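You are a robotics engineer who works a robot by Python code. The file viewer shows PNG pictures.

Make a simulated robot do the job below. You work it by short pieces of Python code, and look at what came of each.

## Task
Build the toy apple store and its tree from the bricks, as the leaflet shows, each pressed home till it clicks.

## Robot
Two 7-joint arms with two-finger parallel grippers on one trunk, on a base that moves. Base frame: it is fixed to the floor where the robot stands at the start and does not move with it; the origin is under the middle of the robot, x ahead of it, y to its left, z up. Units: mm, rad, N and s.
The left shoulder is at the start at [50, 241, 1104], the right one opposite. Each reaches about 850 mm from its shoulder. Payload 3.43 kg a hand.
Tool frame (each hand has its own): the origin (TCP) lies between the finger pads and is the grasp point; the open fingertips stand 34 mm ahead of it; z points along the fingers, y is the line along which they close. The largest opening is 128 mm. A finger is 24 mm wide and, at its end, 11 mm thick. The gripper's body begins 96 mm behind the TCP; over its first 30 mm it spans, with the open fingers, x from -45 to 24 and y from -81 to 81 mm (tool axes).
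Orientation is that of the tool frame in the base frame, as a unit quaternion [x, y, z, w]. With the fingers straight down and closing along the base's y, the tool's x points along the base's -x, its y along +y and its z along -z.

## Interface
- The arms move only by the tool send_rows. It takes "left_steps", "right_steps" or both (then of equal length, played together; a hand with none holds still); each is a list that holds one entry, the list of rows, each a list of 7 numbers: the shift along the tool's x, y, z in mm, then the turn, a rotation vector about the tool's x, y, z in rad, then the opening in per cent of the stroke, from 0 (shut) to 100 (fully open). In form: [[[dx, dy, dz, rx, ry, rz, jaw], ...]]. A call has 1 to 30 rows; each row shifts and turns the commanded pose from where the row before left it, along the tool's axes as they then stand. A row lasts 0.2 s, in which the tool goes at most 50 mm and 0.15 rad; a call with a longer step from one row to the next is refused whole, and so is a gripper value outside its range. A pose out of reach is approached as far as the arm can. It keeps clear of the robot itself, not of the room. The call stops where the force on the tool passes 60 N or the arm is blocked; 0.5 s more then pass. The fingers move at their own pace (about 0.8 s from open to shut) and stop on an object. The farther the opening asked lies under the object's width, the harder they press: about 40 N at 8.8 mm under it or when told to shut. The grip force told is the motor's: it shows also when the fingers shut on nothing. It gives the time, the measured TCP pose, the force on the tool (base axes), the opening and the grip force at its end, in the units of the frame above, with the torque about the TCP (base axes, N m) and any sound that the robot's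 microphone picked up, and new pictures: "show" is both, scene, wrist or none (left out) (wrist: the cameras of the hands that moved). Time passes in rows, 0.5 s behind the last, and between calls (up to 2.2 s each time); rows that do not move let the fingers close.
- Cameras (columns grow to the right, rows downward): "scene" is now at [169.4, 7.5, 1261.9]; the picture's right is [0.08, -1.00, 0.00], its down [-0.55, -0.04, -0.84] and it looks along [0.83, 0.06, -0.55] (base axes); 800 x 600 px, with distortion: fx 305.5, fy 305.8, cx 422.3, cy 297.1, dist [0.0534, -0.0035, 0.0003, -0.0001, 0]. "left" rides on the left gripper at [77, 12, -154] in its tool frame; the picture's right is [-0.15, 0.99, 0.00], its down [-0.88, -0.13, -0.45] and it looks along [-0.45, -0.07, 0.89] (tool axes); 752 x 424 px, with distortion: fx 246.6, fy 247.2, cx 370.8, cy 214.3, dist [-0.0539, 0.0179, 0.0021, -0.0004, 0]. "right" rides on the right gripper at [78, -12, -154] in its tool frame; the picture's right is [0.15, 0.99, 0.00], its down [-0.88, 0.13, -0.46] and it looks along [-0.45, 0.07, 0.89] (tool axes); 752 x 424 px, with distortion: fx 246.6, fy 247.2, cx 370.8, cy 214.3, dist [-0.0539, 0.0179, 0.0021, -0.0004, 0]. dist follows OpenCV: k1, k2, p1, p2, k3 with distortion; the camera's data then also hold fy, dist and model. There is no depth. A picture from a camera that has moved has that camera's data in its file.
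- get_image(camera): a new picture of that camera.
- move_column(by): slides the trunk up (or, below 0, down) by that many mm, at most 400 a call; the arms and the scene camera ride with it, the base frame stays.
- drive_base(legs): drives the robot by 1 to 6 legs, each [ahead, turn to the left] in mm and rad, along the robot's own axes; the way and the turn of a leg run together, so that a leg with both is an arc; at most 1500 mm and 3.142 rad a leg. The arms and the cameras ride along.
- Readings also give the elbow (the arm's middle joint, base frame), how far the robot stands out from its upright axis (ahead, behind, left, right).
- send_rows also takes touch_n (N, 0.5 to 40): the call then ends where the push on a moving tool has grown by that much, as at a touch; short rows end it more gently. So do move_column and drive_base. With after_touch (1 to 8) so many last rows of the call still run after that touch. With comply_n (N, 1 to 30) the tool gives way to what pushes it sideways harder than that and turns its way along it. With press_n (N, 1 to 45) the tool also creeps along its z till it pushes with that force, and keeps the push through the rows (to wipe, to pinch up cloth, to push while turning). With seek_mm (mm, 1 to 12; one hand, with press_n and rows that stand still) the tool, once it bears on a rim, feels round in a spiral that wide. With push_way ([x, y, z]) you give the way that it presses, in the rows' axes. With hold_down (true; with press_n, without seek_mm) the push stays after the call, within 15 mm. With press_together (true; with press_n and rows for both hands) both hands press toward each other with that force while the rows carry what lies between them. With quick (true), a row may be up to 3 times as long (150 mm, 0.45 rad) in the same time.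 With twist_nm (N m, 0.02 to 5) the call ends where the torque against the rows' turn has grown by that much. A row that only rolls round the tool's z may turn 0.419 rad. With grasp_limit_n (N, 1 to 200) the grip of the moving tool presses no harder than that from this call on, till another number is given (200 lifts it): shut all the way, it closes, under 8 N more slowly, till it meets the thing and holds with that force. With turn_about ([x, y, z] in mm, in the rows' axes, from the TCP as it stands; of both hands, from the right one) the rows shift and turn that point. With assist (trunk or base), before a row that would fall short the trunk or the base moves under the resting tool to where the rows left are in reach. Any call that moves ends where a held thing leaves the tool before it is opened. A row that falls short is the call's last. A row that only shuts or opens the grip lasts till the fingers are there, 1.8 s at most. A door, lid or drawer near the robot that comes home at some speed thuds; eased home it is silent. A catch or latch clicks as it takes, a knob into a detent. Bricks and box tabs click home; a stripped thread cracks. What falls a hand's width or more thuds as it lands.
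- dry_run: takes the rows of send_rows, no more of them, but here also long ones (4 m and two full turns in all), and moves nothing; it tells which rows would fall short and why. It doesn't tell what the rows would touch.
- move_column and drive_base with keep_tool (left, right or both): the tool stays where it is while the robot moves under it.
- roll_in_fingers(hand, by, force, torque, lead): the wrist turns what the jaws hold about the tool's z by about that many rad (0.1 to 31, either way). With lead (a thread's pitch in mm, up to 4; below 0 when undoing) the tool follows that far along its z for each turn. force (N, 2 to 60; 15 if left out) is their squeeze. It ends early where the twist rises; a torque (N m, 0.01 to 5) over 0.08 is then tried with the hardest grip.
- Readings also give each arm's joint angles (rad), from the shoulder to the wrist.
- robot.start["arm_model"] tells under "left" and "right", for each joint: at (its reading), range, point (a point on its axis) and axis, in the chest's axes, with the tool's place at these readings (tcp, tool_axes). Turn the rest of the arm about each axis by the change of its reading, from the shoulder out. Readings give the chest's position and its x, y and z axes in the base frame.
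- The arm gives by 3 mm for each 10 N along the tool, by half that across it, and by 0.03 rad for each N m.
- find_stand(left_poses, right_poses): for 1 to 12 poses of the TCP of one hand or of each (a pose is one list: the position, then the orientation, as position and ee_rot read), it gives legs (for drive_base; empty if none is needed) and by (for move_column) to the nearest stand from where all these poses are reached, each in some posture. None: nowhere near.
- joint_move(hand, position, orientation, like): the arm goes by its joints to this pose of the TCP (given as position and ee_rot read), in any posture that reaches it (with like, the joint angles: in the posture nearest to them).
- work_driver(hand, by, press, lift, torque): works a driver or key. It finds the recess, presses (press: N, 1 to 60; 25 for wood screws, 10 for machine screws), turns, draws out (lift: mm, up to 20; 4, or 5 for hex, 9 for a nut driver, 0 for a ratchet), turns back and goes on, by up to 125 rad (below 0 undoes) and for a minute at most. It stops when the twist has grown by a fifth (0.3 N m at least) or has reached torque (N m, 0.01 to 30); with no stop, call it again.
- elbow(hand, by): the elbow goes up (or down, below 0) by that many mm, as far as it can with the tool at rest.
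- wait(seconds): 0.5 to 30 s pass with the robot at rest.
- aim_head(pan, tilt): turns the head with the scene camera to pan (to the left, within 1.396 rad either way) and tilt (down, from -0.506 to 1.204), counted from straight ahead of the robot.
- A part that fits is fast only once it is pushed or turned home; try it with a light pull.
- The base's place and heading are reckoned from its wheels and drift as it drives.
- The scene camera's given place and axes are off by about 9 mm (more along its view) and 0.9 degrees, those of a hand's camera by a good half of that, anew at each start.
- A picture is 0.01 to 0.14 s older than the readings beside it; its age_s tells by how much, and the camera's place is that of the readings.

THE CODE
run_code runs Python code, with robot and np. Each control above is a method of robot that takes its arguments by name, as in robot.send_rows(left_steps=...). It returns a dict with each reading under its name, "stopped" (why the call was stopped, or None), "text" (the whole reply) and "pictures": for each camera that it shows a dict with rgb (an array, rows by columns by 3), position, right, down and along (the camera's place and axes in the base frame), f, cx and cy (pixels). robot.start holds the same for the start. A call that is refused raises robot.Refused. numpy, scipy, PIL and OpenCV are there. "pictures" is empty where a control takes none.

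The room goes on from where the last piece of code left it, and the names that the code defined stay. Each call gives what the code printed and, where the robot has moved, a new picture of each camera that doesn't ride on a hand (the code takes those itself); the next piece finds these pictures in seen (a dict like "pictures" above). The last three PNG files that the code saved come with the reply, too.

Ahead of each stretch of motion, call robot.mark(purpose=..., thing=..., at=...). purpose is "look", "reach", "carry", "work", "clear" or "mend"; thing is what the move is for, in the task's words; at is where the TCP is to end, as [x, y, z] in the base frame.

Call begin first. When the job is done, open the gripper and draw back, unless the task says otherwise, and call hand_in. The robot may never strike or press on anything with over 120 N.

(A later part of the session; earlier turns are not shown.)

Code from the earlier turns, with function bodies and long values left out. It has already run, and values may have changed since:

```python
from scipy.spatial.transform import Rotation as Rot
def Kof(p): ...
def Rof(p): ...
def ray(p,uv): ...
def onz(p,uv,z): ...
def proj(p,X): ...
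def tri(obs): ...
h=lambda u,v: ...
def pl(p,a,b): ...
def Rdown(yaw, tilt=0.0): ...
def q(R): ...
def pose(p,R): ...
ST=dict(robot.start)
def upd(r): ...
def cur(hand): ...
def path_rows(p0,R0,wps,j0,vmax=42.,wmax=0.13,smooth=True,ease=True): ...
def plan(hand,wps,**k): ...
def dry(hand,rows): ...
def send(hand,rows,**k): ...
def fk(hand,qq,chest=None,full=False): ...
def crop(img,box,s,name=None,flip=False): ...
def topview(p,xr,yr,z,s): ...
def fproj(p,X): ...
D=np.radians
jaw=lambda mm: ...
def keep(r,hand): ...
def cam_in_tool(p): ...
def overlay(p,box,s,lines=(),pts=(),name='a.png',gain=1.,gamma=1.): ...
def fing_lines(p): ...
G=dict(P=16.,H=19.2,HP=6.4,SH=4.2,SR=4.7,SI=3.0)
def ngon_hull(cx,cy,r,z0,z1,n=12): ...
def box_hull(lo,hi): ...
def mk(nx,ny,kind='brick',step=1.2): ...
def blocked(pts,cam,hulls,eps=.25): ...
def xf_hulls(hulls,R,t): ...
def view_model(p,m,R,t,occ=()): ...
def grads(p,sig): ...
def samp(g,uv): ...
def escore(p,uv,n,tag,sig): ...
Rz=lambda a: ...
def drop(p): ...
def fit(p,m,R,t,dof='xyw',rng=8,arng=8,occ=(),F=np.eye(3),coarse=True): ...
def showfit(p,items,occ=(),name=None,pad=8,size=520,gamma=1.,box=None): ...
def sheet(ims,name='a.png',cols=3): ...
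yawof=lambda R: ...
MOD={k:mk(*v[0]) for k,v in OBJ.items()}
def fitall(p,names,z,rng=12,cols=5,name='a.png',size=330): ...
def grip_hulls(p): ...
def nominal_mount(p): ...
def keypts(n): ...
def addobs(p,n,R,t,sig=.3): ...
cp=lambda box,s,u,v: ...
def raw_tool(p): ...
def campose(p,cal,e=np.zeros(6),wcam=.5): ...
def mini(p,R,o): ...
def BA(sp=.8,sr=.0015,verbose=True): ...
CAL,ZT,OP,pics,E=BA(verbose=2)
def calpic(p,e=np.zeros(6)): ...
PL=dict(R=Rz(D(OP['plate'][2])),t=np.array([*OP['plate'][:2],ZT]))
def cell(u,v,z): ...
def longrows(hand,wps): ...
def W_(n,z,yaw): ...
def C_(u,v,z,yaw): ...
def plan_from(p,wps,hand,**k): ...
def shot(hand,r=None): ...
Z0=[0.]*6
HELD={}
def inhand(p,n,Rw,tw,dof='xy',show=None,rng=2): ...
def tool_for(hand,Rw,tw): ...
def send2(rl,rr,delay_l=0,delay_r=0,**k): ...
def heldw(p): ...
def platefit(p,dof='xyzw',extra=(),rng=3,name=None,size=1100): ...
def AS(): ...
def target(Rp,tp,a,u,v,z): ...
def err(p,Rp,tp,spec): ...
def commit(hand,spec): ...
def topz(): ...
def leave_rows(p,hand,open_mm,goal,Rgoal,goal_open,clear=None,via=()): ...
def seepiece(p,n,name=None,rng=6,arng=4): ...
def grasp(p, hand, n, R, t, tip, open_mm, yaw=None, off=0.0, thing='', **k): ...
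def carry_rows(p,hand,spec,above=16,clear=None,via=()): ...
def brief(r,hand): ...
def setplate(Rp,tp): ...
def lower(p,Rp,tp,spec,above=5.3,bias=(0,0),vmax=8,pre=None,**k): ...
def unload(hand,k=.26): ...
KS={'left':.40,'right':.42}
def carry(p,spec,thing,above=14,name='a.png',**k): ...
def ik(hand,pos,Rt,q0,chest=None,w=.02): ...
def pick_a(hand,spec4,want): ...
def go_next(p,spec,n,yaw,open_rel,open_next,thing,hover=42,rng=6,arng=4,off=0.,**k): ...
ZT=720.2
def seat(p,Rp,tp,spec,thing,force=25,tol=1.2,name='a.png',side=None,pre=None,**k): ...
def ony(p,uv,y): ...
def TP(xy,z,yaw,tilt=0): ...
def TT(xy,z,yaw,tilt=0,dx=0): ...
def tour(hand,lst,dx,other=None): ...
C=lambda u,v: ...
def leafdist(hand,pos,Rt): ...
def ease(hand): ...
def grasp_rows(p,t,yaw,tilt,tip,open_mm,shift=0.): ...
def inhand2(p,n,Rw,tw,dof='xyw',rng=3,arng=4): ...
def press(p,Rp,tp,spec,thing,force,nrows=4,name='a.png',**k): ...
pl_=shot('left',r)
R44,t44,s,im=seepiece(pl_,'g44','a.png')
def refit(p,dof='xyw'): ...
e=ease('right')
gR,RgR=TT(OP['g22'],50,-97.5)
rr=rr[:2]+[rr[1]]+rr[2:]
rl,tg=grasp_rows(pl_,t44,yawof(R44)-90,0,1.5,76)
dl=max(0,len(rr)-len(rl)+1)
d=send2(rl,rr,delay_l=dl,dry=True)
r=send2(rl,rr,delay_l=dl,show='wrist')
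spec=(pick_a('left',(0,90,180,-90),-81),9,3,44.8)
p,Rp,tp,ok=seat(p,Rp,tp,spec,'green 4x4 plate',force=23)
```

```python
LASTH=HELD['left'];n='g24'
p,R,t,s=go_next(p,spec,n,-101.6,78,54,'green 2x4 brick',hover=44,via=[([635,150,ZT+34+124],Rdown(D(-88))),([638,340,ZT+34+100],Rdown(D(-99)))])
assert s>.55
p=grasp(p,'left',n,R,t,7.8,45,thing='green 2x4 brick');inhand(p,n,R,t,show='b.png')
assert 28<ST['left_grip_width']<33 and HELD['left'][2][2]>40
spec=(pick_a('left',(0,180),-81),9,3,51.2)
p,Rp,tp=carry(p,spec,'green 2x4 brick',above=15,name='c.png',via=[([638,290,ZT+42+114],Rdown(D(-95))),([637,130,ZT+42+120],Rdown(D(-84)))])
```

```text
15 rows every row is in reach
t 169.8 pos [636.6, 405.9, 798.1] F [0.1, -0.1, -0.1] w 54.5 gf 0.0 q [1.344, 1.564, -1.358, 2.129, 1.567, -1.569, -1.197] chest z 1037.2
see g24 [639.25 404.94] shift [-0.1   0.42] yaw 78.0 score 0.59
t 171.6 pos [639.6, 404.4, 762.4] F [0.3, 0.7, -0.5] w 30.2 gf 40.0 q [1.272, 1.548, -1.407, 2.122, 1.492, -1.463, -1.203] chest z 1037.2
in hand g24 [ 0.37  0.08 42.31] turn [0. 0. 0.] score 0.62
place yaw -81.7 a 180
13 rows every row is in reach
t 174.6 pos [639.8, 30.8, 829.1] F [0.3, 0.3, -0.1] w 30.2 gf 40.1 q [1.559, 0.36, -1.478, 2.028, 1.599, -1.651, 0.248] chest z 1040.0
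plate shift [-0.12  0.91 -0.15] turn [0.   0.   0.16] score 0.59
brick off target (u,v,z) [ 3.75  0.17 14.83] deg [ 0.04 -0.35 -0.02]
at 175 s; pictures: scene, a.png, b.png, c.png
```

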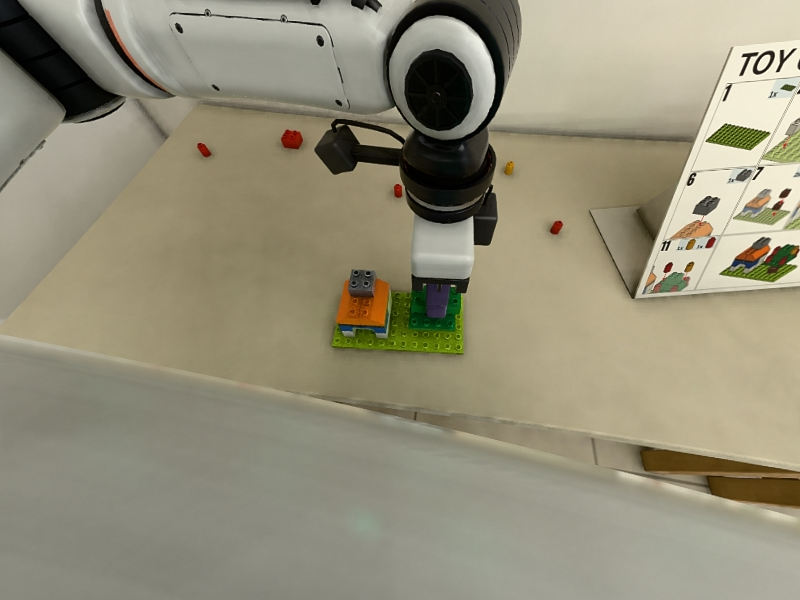

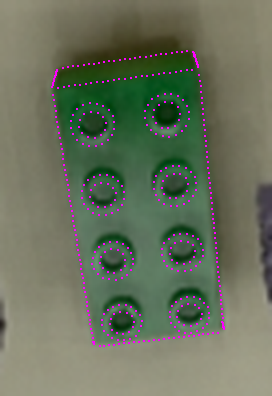

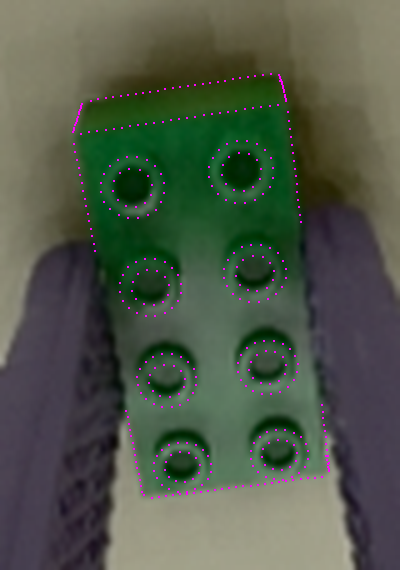

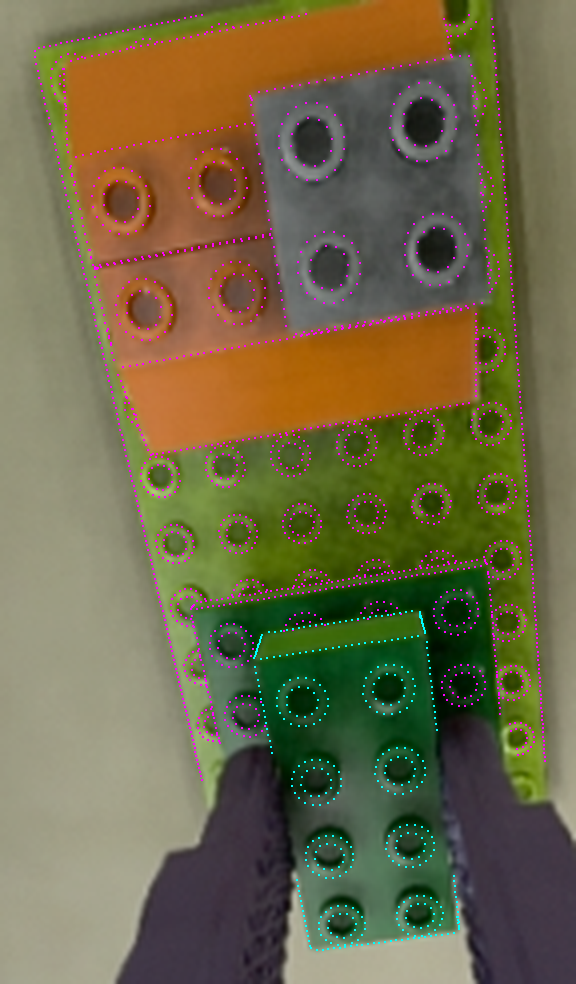

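```python
p,Rp,tp,ok=seat(p,Rp,tp,spec,'green 2x4 brick',force=39,tol=1.0,nrows=5);print(ok)
```

```text
lowered None [0.5, -0.6, 0.4]
plate shift [ 0.56  0.65 -0.67] turn [0.   0.   0.33] score 0.59
brick off target (u,v,z) [-1.26  0.99  6.47] deg [ 0.12 -0.4  -0.11]
lowered None [-1.1, 0.3, 0.5]
plate shift [ 0.31  0.03 -0.75] turn [0.   0.   0.12] score 0.6
brick off target (u,v,z) [0.44 0.37 4.46] deg [ 0.14 -0.19  0.02]
t 177.2 pos [638.3, 33.5, 813.8] F [-2.7, 6.1, 38.6] w 30.2 gf 40.3 q [1.529, 0.368, -1.501, 2.035, 1.557, -1.635, 0.246] chest z 1039.2
   > heard: click
plate shift [-0.08  0.07 -0.44] turn [0.   0.   0.23] score 0.6
brick off target (u,v,z) [0.09 0.2  0.39] deg [ 0.38 -0.21 -0.01]
True
at 177 s; pictures: scene, a.png
```

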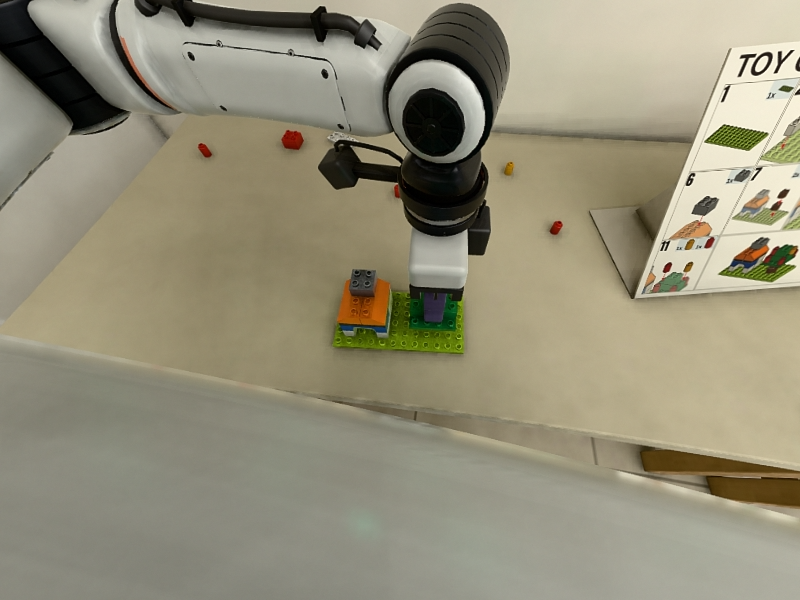

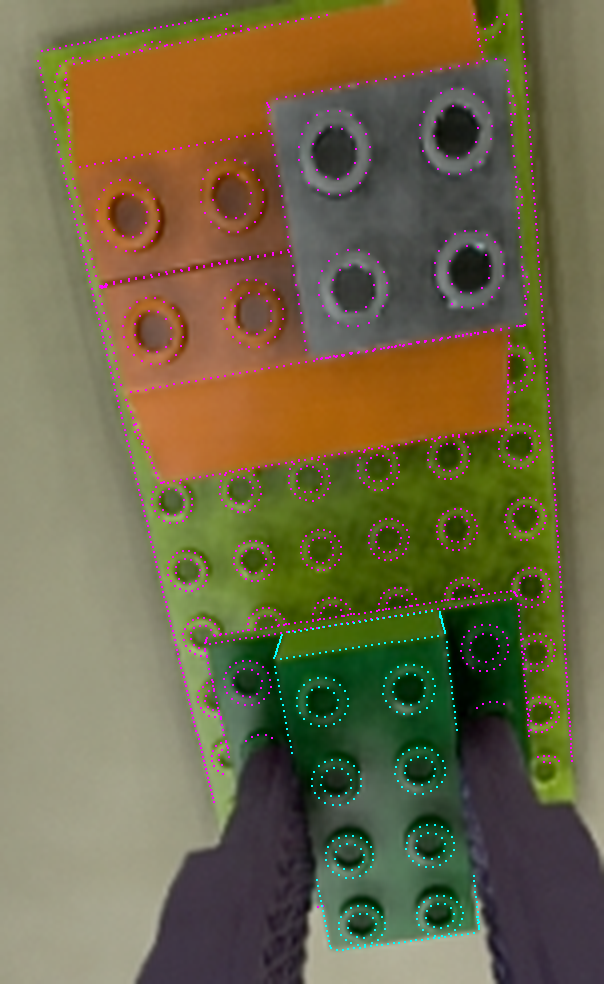

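```python
pr_=shot('right');R,t,s,im=seepiece(pr_,'g22','a.png');assert s>.55
e=ease('left');commit('left',spec)
gL,RgL=TT(OP['red2'],44,-35);gL=gL+7*RgL[:,0]
rl=e+leave_rows(p,'left',44,gL,RgL,38,clear=ZT+76,via=[([740,65,ZT+34+104],Rdown(D(-62))),([860,138,ZT+34+75],Rdown(D(-40)))])
rl=rl[:2]+[rl[1]]+rl[2:]
rr,tg=grasp_rows(pr_,t,yawof(R)-90,0,6,45)
dr=max(0,len(rl)-len(rr)+1);d=send2(rl,rr,delay_r=dr,dry=True);print(len(rl),len(rr),d);assert 'every' in d
robot.mark(purpose='reach',thing='green 2x2 brick',at=tg.tolist())
r=send2(rl,rr,delay_r=dr,show='wrist');brief(r,'left');brief(r,'right')
pl_=shot('left',r);p=shot('right',r);inhand(p,'g22',R,t,show='b.png')
assert 28<ST['right_grip_width']<33
print('L',tour('left',[(OP['red2'],7,-35),(OP['red2'],100,-35),(C(7.5,1),125,8.5),(C(7.5,1),52,8.5),(C(7.5,1),125,8.5),(OP['red1'],125,20,15),(OP['red1'],45,20,15),(OP['red1'],6,20,15),(OP['red1'],125,20,15),(C(10.5,1),125,8.5,15),(C(10.5,1),52,8.5,15)],0))
spec=(pick_a('right',(0,90,180,-90),-81),9,3,70.4)
p,Rp,tp=carry(p,spec,'green 2x2 brick',above=15,name='c.png',clear=ZT+76)
```

```text
see g22 [ 598.52 -480.02] shift [1.2  0.52] yaw -8.1 score 0.68
13 5 every row is in reach
t 181.7 pos [891.8, 157.6, 794.0] F [-0.9, 0.0, -0.6] w 38.2 gf 0.1 q [1.52, 0.37, -1.492, 1.068, 1.501, -1.604, 0.089] chest z 1036.4
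t 181.7 pos [599.3, -479.2, 759.9] F [0.2, -0.5, 0.5] w 30.3 gf 39.8 q [1.689, 1.772, -1.81, 2.066, -1.646, 1.48, -1.126] chest z 1036.4
in hand g22 [-0.85 -0.17 40.72] turn [0. 0. 0.] score 0.63
L every row is in reach
place yaw -81.5 a 90
15 rows every row is in reach
t 185.1 pos [636.0, 35.9, 847.1] F [0.0, -0.1, -0.4] w 30.3 gf 40.0 q [1.791, 0.134, -1.63, 1.852, -1.375, 1.48, -0.017] chest z 1038.1
plate shift [-0.03  0.33  1.25] turn [0.   0.   0.06] score 0.59
brick off target (u,v,z) [-1.77 -2.67 15.21] deg [ 0.24 -0.01 -0.16]
at 185 s; pictures: scene, a.png, b.png, c.png
```

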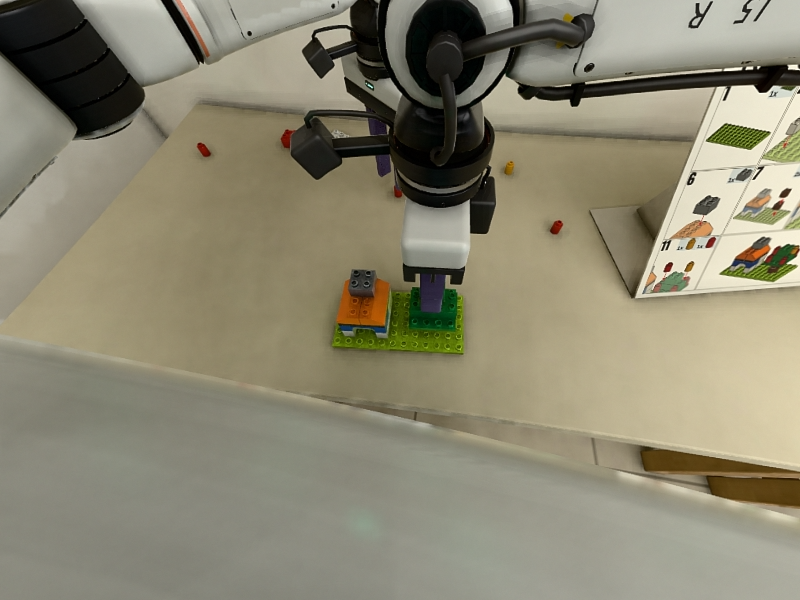

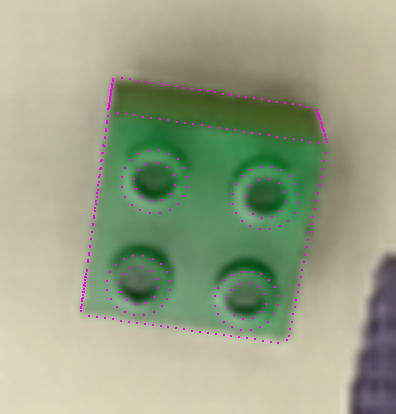

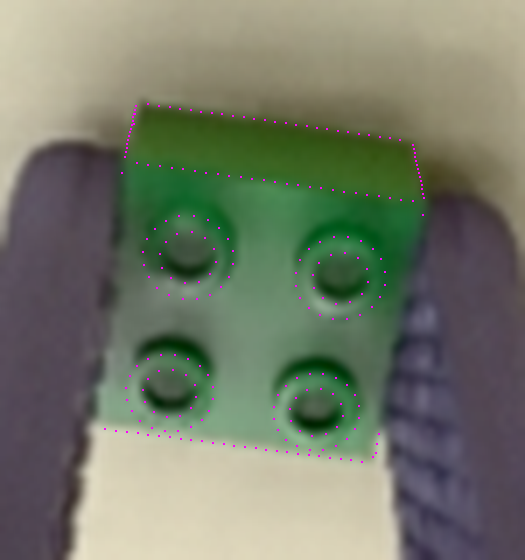

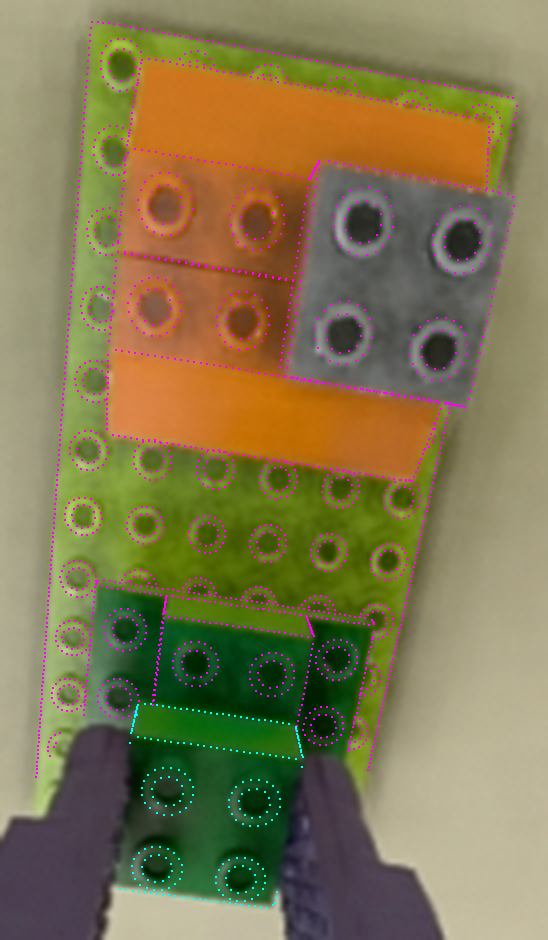

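```python
p,Rp,tp,ok=seat(p,Rp,tp,spec,'green 2x2 brick',force=24);print(ok)
```

```text
lowered None [-0.1, 0.0, -0.3]
plate shift [-0.01  1.26  1.2 ] turn [0.   0.   0.03] score 0.6
brick off target (u,v,z) [2.1  0.21 6.92] deg [ 0.26  0.06 -0.2 ]
lowered None [1.0, 0.3, -0.1]
plate shift [-0.56  0.06  0.92] turn [0.   0.   0.06] score 0.58
brick off target (u,v,z) [-0.01  1.11  4.87] deg [ 0.19 -0.05 -0.15]
t 187.4 pos [640.1, 35.3, 835.7] F [0.3, -2.6, 23.0] w 30.3 gf 39.5 q [1.768, 0.133, -1.653, 1.841, -1.4, 1.468, -0.028] chest z 1038.8
plate shift [-0.23  0.54  1.3 ] turn [ 0.    0.   -0.02] score 0.59
brick off target (u,v,z) [0.1  1.32 2.94] deg [ 0.1  -0.28 -0.19]
False
at 187 s; pictures: scene, a.png
```

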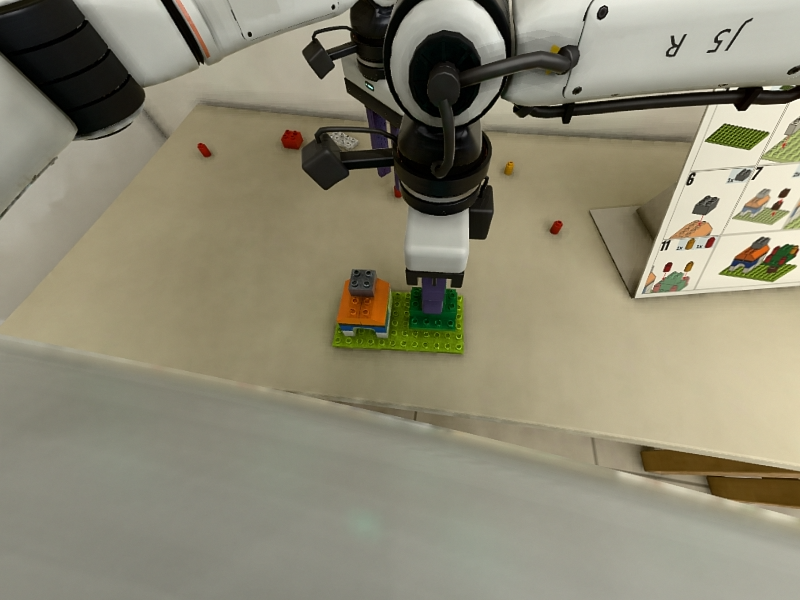

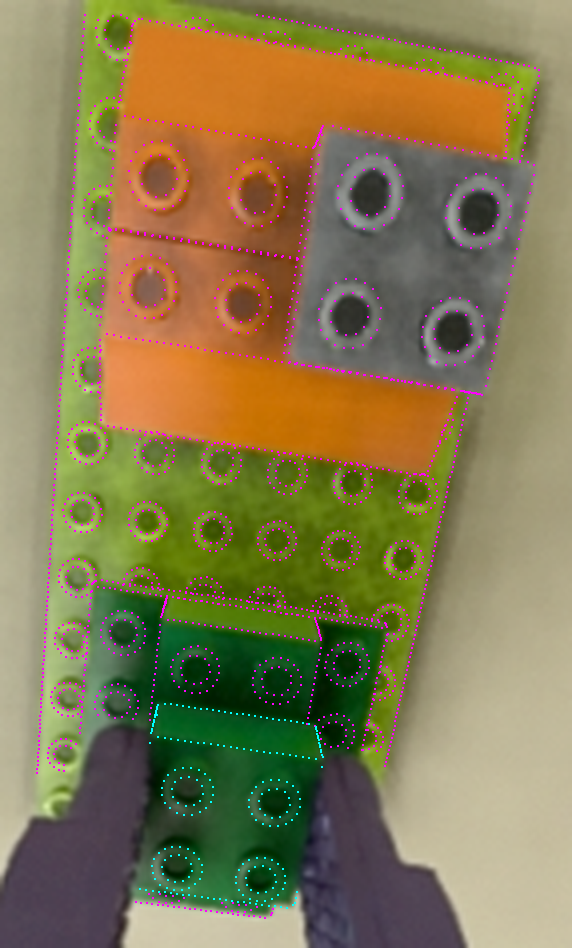

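```python
def reseat(p,Rp,tp,spec,thing,lift=.8,gain=.85):
    hand=p['cam'];e,a=err(p,Rp,tp,spec);Fz=ST[hand+'_ft_force'][2]
    up=p['Rt'].T@np.array([0,0,KS[hand]*max(Fz,0)+lift]);sh=p['Rt'].T@(Rp@np.array([-e[0],-e[1],0])*gain)
    robot.mark(purpose='mend',thing=thing,at=tool_for(hand,*target(Rp,tp,*spec))[0].tolist())
    r=send(hand,[[*map(float,up),0,0,0,0.],[*map(float,sh),0,0,0,0.]],show='wrist');print(r[hand+'_ft_force'])
    p=shot(hand,r);Rp,tp=platefit(p,rng=2);e,a=err(p,Rp,tp,spec);return p,Rp,tp,e
p,Rp,tp,e=reseat(p,Rp,tp,spec,'green 2x2 brick')
if np.hypot(*e[:2])<.9:
    p,Rp,tp,ok=press(p,Rp,tp,spec,'green 2x2 brick',24);print(ok)
```

```text
brick off target (u,v,z) [0.1  1.32 2.94] deg [ 0.1  -0.28 -0.19]
[-0.3, 0.4, -0.3]
plate shift [-0.33  0.17  0.28] turn [ 0.    0.   -0.05] score 0.59
brick off target (u,v,z) [0.6  0.63 3.2 ] deg [ 0.23  0.03 -0.15]
t 189.1 pos [639.6, 35.8, 831.5] F [-2.3, -3.3, 23.7] w 30.3 gf 40.5 q [1.759, 0.134, -1.658, 1.847, -1.41, 1.464, -0.028] chest z 1041.5
   > heard: click
plate shift [0.14 0.37 0.79] turn [0.   0.   0.23] score 0.59
brick off target (u,v,z) [ 0.51 -0.09 -0.47] deg [ 0.33 -0.29 -0.25]
True
at 189 s; pictures: scene, a.png
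```

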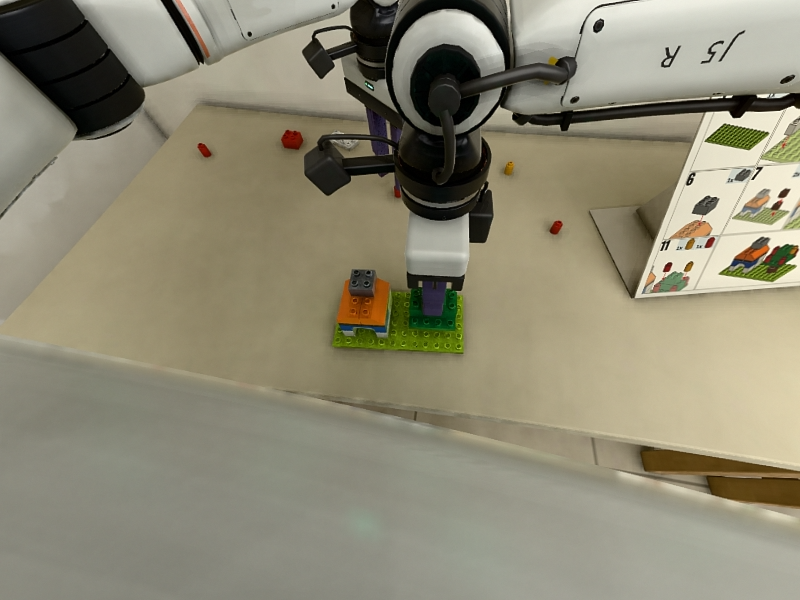

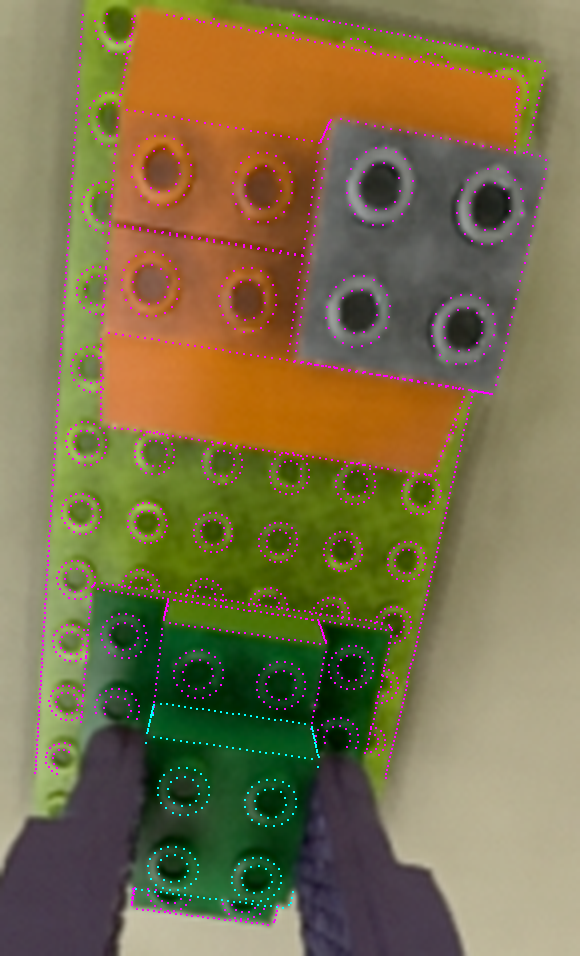

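```python
pl_=shot('left');Ra,ta,s,im=seepiece(pl_,'red2','a.png');assert s>.55
e=ease('right');commit('right',spec)
gR,RgR=TT(OP['red4'],46,-90,15);gR=gR+np.array([0,6.6,0])
rr=e+leave_rows(p,'right',44,gR,RgR,38,via=[([720,-40,ZT+34+118],Rdown(D(-85),D(8))),([835,-118,ZT+34+78],Rdown(D(-90),D(15)))])
rr=rr[:2]+[rr[1]]+rr[2:]
rl,tg=grasp_rows(pl_,ta,-35,0,7.2,28,7.);rl=rl[:-1]
dl=max(0,len(rr)-len(rl));d=send2(rl,rr,delay_l=dl,dry=True);print(len(rl),len(rr),d,leafdist('right',gR,RgR));assert 'every' in d
robot.mark(purpose='reach',thing='red apple',at=tg.tolist())
r=send2(rl,rr,delay_l=dl,show='wrist');brief(r,'left');brief(r,'right')
p=shot('left',r);pr_=shot('right',r)
def around(p,n,t,rng=4):
    R,t2,s=fit(p,MOD[n],np.eye(3),[t[0],t[1],ZT],'xy',rng=rng);tip=p['tcp']+34*p['Rt'][:,2]
    xd=p['Rt'][:,0]*[1,1,0];xd/=np.linalg.norm(xd)
    print('apple from fingertip centre: x',round((t2-tip)@xd,2),'y',round((t2-tip)@p['Rt'][:,1],2),'tip height',round(tip[2]-ZT,2),'score',round(s,2))
    showfit(p,[(MOD[n],R,t2)],name='b.png',pad=22,size=600,gamma=.7);return t2,(t2-tip)@xd,tip[2]-ZT
ta,xo,th=around(p,'red2',ta)
```

```text
see red2 [897.29 152.87] shift [0.33 1.03] yaw -0.0 score 0.66
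3 13 every row is in reach [(np.float64(0.0), np.float64(126.0), [657.0, -288.0, 1033.0]), (np.float64(0.0), np.float64(127.0), [657.0, -288.0, 1043.0]), (np.float64(0.0), np.float64(128.0), [657.0, -287.0, 1053.0])]
t 192.7 pos [892.2, 157.3, 760.8] F [0.6, 0.5, -0.5] w 33.3 gf 0.0 q [1.459, 0.36, -1.501, 1.04, 1.47, -1.545, 0.073] chest z 1039.6
t 192.7 pos [866.3, -130.5, 794.3] F [0.0, -0.2, -0.7] w 38.5 gf 0.0 q [1.672, 0.199, -1.817, 1.087, -1.539, 1.616, -0.707] chest z 1039.6
apple from fingertip centre: x -6.62 y -0.86 tip height 7.13 score 0.64
at 193 s; pictures: scene, a.png, b.png
```

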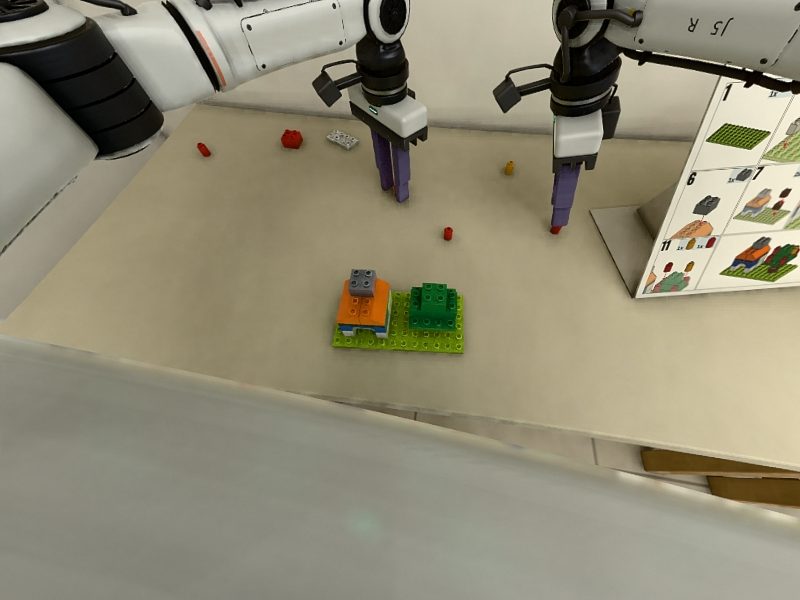

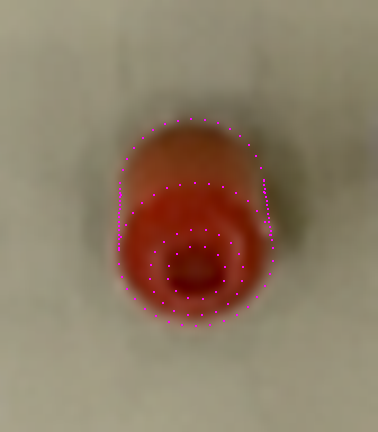

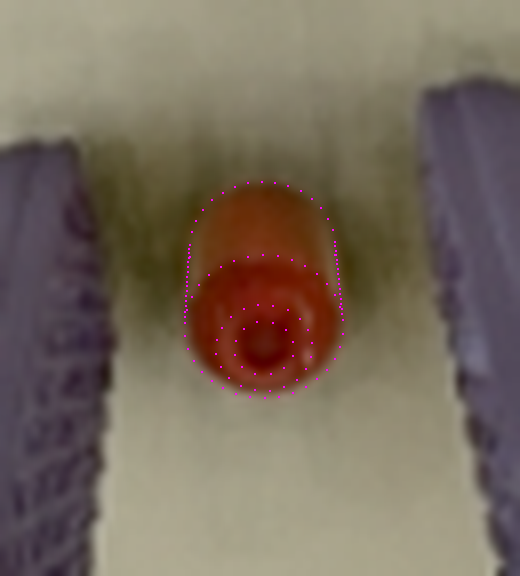

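```python
def mk_apple(r=7.6):
    P0=G['P'];G['P']=2*r+.2;m=mk(1,1,'round',step=.8);G['P']=P0;return m
for k in('red1','red2','red3','red4','yel'): MOD[k]=mk_apple()
Y0={'left':0.,'right':-.33}
def shut_apple(p,n,t,name='b.png'):
    hand=p['cam'];tr=p['Rt'].T@(np.array([t[0],t[1],ZT])-p['tcp']);Rr=p['Rt'].T.copy()
    r=send(hand,[Z0+[0.]],show='wrist');brief(r,hand);p2=shot(hand,r);tr[1]=Y0[hand]
    F=np.eye(3);xd=p2['Rt'][:,0]*[1,1,0];xd/=np.linalg.norm(xd);F=np.c_[xd,np.cross([0,0,1.],xd),[0,0,1.]]
    R,t2,s=fit(p2,MOD[n],p2['Rt']@Rr,p2['tcp']+p2['Rt']@tr,'x',rng=2,F=F)
    tr2=p2['Rt'].T@(t2-p2['tcp']);print('before',tr,'after',tr2,'score',round(s,2))
    # give the round piece the tool's heading, so that turns in the plate frame set the tool's yaw
    yw=yawof(np.c_[-xd,[0,0,0],[0,0,0]]);HELD[hand]=(n,p2['Rt'].T@Rz(D(yw)),tr2)
    showfit(p2,[heldw(p2)],name=name,pad=22,size=600,gamma=.6);return p2
R,ta,s=fit(p,MOD['red2'],np.eye(3),ta,'xy',coarse=False)
p=shut_apple(p,'red2',ta)
assert 12<ST['left_grip_width']<17
spec=(pick_a('left',(0,90,180,-90),8.5),7.5,1.5,51.2)
rows,tg=carry_rows(p,'left',spec,above=28);print(tg,dry('left',rows))
```

```text
t 193.3 pos [892.2, 157.4, 760.8] F [0.6, 0.4, 0.6] w 14.4 gf 39.3 q [1.459, 0.36, -1.499, 1.042, 1.47, -1.545, 0.073] chest z 1039.6
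before [-6.5   0.   41.12] after [-6.37  0.   41.12] score 0.6
place yaw 8.7 a 90
[605.87  54.04 840.52] every row is in reach
at 193 s; pictures: scene, b.png
```

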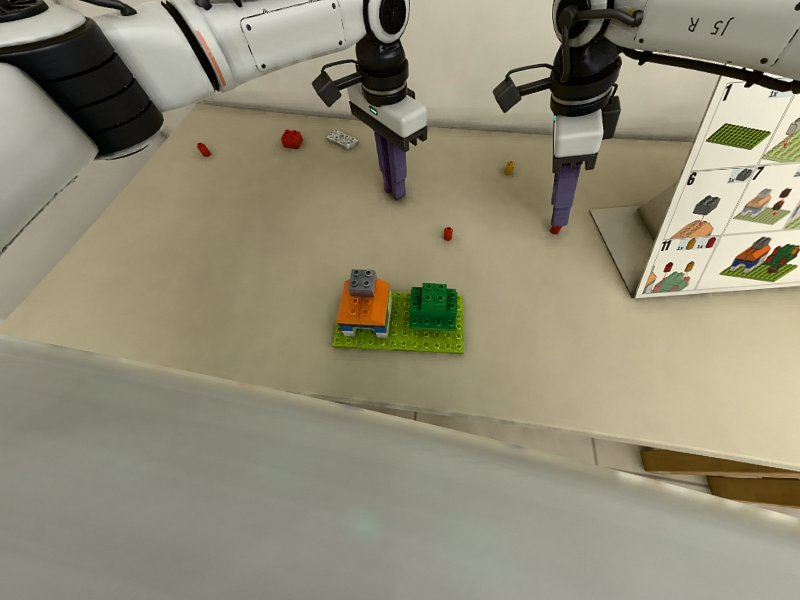

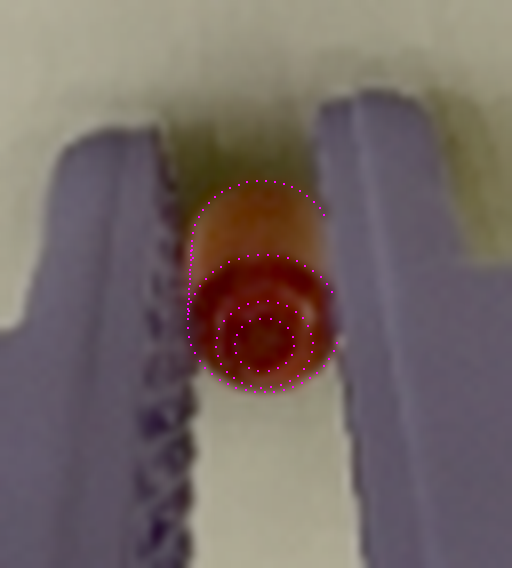

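```python
def carry_apple(p,spec,thing,away,above,name='c.png',**k):
    sp=(spec[0],spec[1]+away[0]/16,spec[2]+away[1]/16,spec[3]);hand=p['cam']
    rows,tg=carry_rows(p,hand,sp,above=above,**k);d=dry(hand,rows);print(len(rows),'rows',d)
    if 'every row' not in d: raise RuntimeError('not in reach')
    robot.mark(purpose='carry',thing=thing,at=tg.tolist())
    r=send(hand,rows,show='wrist');brief(r,hand);p=shot(hand,r)
    Rp,tp=platefit(p,name=name,rng=6);err(p,Rp,tp,spec);return p,Rp,tp
p,Rp,tp=carry_apple(p,spec,'red apple',(0,-3),44)
```

```text
10 rows every row is in reach
t 195.7 pos [602.4, 54.2, 857.5] F [0.2, 0.9, 0.4] w 14.4 gf 39.7 q [1.635, 0.426, -1.426, 2.176, 1.723, -1.674, 1.918] chest z 1037.1
plate shift [ 1.33 -1.05 -0.18] turn [ 0.    0.   -0.11] score 0.63
brick off target (u,v,z) [-1.66 -3.45 45.49] deg [-0.18  0.16  0.1 ]
at 196 s; pictures: scene, c.png
```

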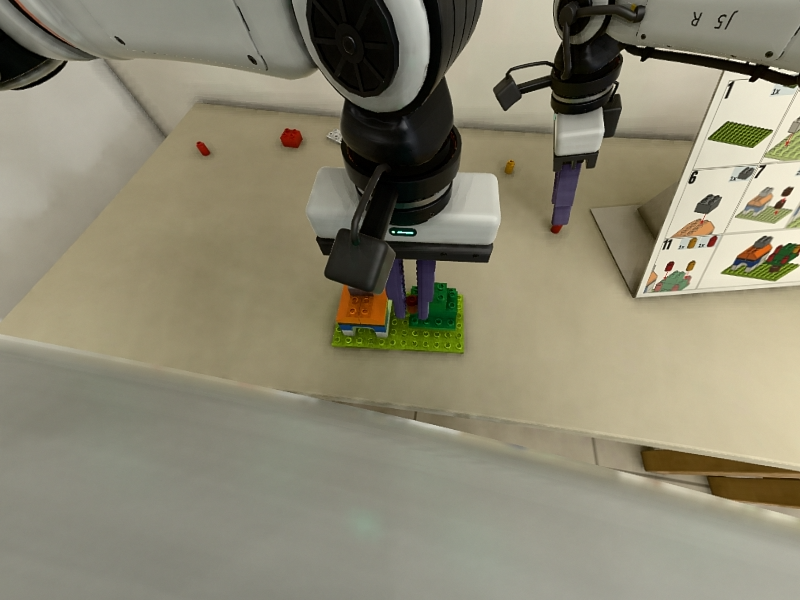

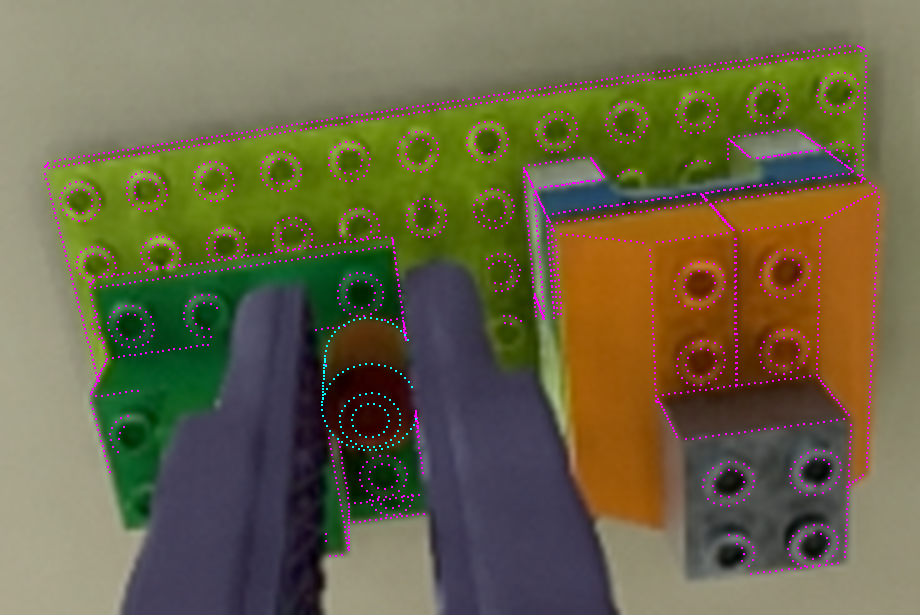

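```python
robot.mark(purpose='carry',thing='red apple',at=tool_for('left',*target(Rp,tp,*spec))[0].tolist())
p,Rp,tp,e,a=lower(p,Rp,tp,spec,above=6.0,bias=(-.2,-.5),pre=(0,-1.8),vmax=10)
if np.hypot(*e[:2])>.8: p,Rp,tp,e,a=lower(p,Rp,tp,spec,above=5.2,bias=np.array(e[:2])*.25)
platefit(p,name='a.png',rng=1,size=1400)
```

```text
lowered None [0.6, -0.2, -0.5]
plate shift [ 1.38 -1.24 -1.27] turn [ 0.    0.   -0.16] score 0.63
brick off target (u,v,z) [ 0.77 -0.84  5.24] deg [-0.23  0.11  0.06]
lowered None [0.2, 0.0, -0.9]
plate shift [ 1.41 -1.21 -0.19] turn [ 0.    0.   -0.22] score 0.63
brick off target (u,v,z) [ 0.81 -0.    5.49] deg [-0.25  0.21  0.04]
plate shift [ 1.41 -1.21 -0.19] turn [ 0.    0.   -0.22] score 0.63
at 198 s; pictures: scene, a.png
```

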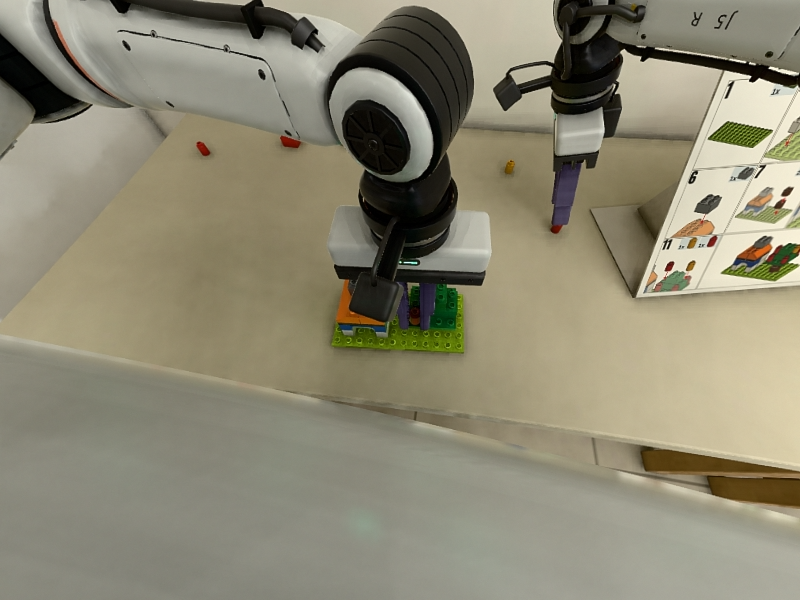

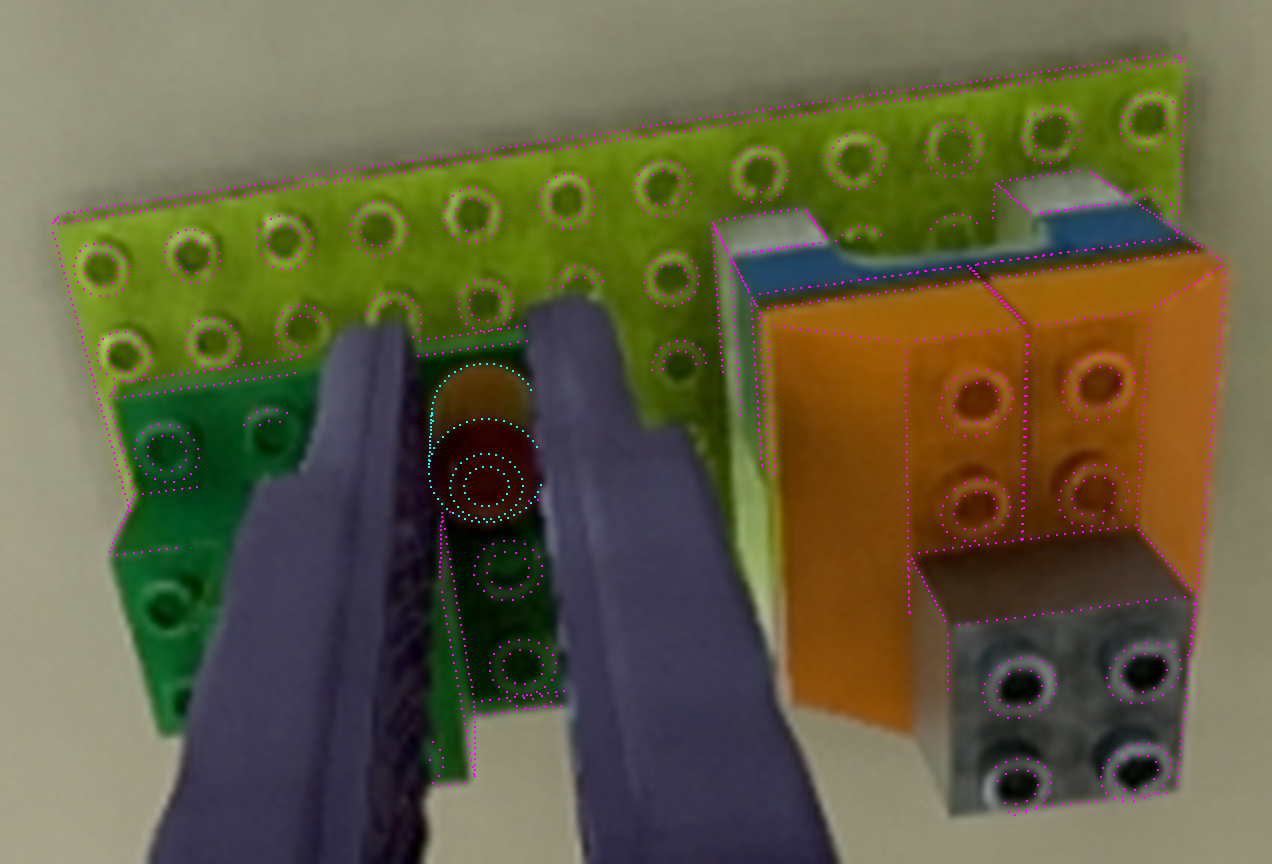

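```python
def press_apple(p,Rp,tp,spec,thing,touch=6.,corr=.7,name='a.png',extra=4.5):
    hand=p['cam'];e,a=err(p,Rp,tp,spec);dn=p['Rt'].T@np.array([0,0,-1.]);sh=p['Rt'].T@(Rp@np.array([-e[0],-e[1],0]))*corr
    steps=[.6];depth=max(e[2],0)
    while sum(steps)<depth-1.5: steps.append(1.1)
    while sum(steps)<depth+extra: steps.append(.65)
    rows=[[*map(float,dn*s_+(sh if i==0 else 0)),0,0,0,0.] for i,s_ in enumerate(steps)]
    robot.mark(purpose='work',thing=thing,at=tool_for(hand,*target(Rp,tp,*spec))[0].tolist())
    r=send(hand,rows,touch_n=touch,show='wrist');print(len(rows),'rows');brief(r,hand)
    p=shot(hand,r);Rp,tp=platefit(p,name=name,rng=2,size=1300);e,a=err(p,Rp,tp,spec);setplate(Rp,tp)
    return p,Rp,tp,('click' in r['text'].split('heard:')[-1] if 'heard:' in r['text'] else False)
p,Rp,tp,ok=press_apple(p,Rp,tp,spec,'red apple');print(ok)
```

```text
brick off target (u,v,z) [ 0.81 -0.    5.49] deg [-0.25  0.21  0.04]
13 rows
t 200.3 pos [607.6, 53.4, 812.9] F [-0.5, -0.5, 0.3] w 14.4 gf 39.9 q [1.552, 0.433, -1.511, 2.182, 1.592, -1.62, 1.902] chest z 1037.1
   > heard: click
   > stopped in row 12 (left hand): the force on the tool changed by as much as was asked; the commanded pose now lies on the row's line, as far along as the tool got
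plate shift [ 1.59 -0.75 -0.18] turn [0.   0.   0.19] score 0.63
brick off target (u,v,z) [-0.25 -0.46  0.59] deg [-0.24  0.17 -0.22]
True
at 200 s; pictures: scene, a.png
```

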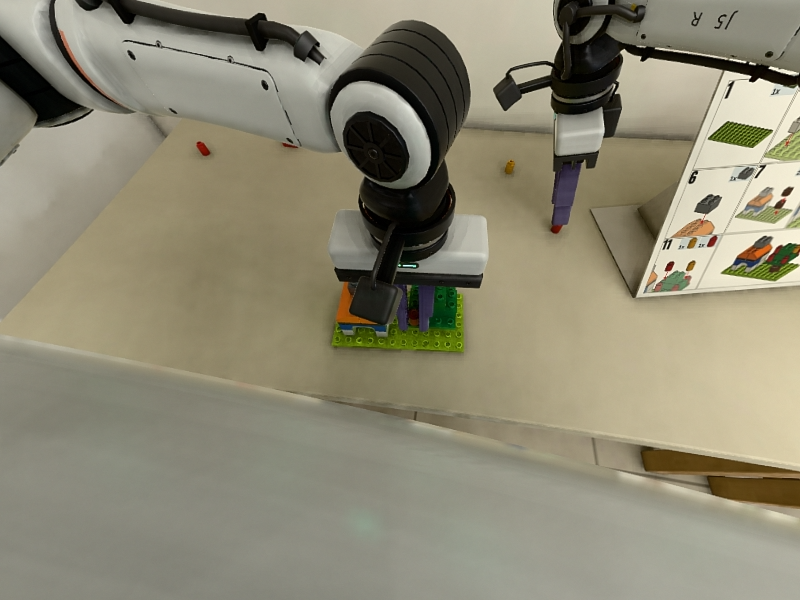

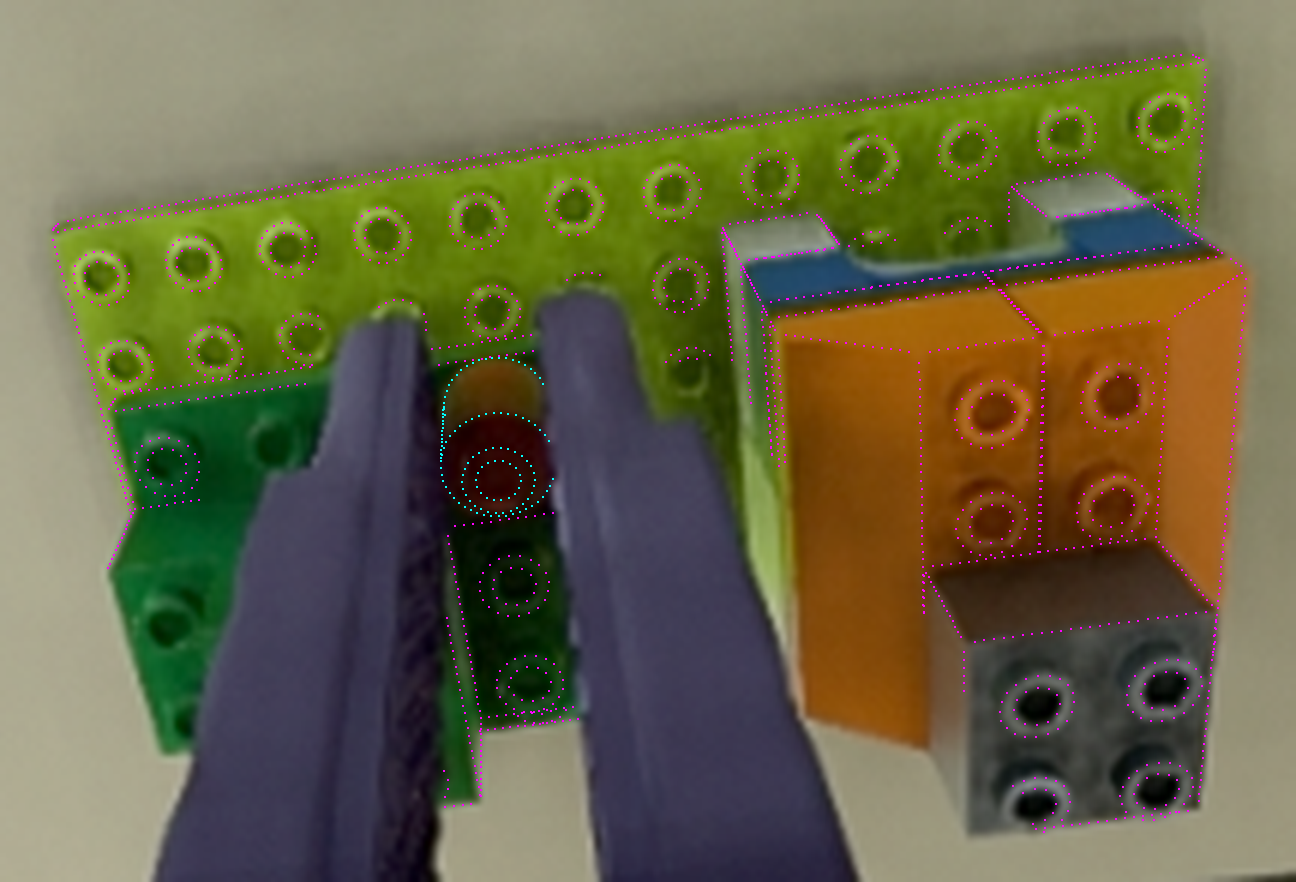

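```python
def leave_apple(p,open_mm,away,via,goal,Rgoal,goal_open):
    p0,R0=p['tcp'],p['Rt'];j=jaw(open_mm);aw=PL['R']@np.array([*away,0.]);zc=topz()+34+30
    wps=[(p0+aw*.35+[0,0,16],R0,j),(np.array([p0[0],p0[1],zc])+aw,R0,j)]+[(a,b,jaw(goal_open)) for a,b in via]+[(goal,Rgoal,jaw(goal_open))]
    return [Z0+[j]]*2+path_rows(p0,R0,wps,j)
def apple_hover(n,yaw,tilt,shift,hv=45):
    g,Rg=TT(OP[n],hv,yaw,tilt);return g-shift*np.array([np.cos(D(yaw)),np.sin(D(yaw)),0]),Rg
pr_=shot('right');Rb,tb,s,im=seepiece(pr_,'red4','a.png');assert s>.55
e=ease('left');commit('left',spec)
gL,RgL=apple_hover('red1',20,15,6.6)
rl=e+leave_apple(p,25,(0,-5),[([660,200,ZT+34+126],Rdown(D(12),D(5))),([860,500,ZT+34+80],Rdown(D(19),D(14)))],gL,RgL,38)
rr,tg=grasp_rows(pr_,tb,-90,15,6.8,28,6.6);rr=rr[:-1]
dr=max(0,len(rl)-len(rr)-1);d=send2(rl,rr,delay_r=dr,dry=True);print(len(rl),len(rr),d);assert 'every' in d
robot.mark(purpose='reach',thing='red apple',at=tg.tolist())
r=send2(rl,rr,delay_r=dr,show='wrist');brief(r,'left');brief(r,'right')
pl_=shot('left',r);p=shot('right',r)
tb,xo,th=around(p,'red4',tb)
```

```text
see red4 [ 865.22 -147.27] shift [-0.14  1.13] yaw -0.0 score 0.73
20 3 every row is in reach
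t 205.2 pos [902.3, 563.7, 796.5] F [-0.3, -0.9, -0.1] w 37.4 gf 0.2 q [1.454, 0.932, -1.361, 0.787, 1.393, -1.347, 0.202] chest z 1037.6
t 205.2 pos [865.5, -132.2, 760.1] F [-0.4, 0.4, 0.3] w 28.3 gf 0.1 q [1.63, 0.194, -1.864, 1.084, -1.548, 1.548, -0.696] chest z 1037.6
apple from fingertip centre: x -6.87 y -0.08 tip height 7.63 score 0.71
at 205 s; pictures: scene, a.png, b.png
```

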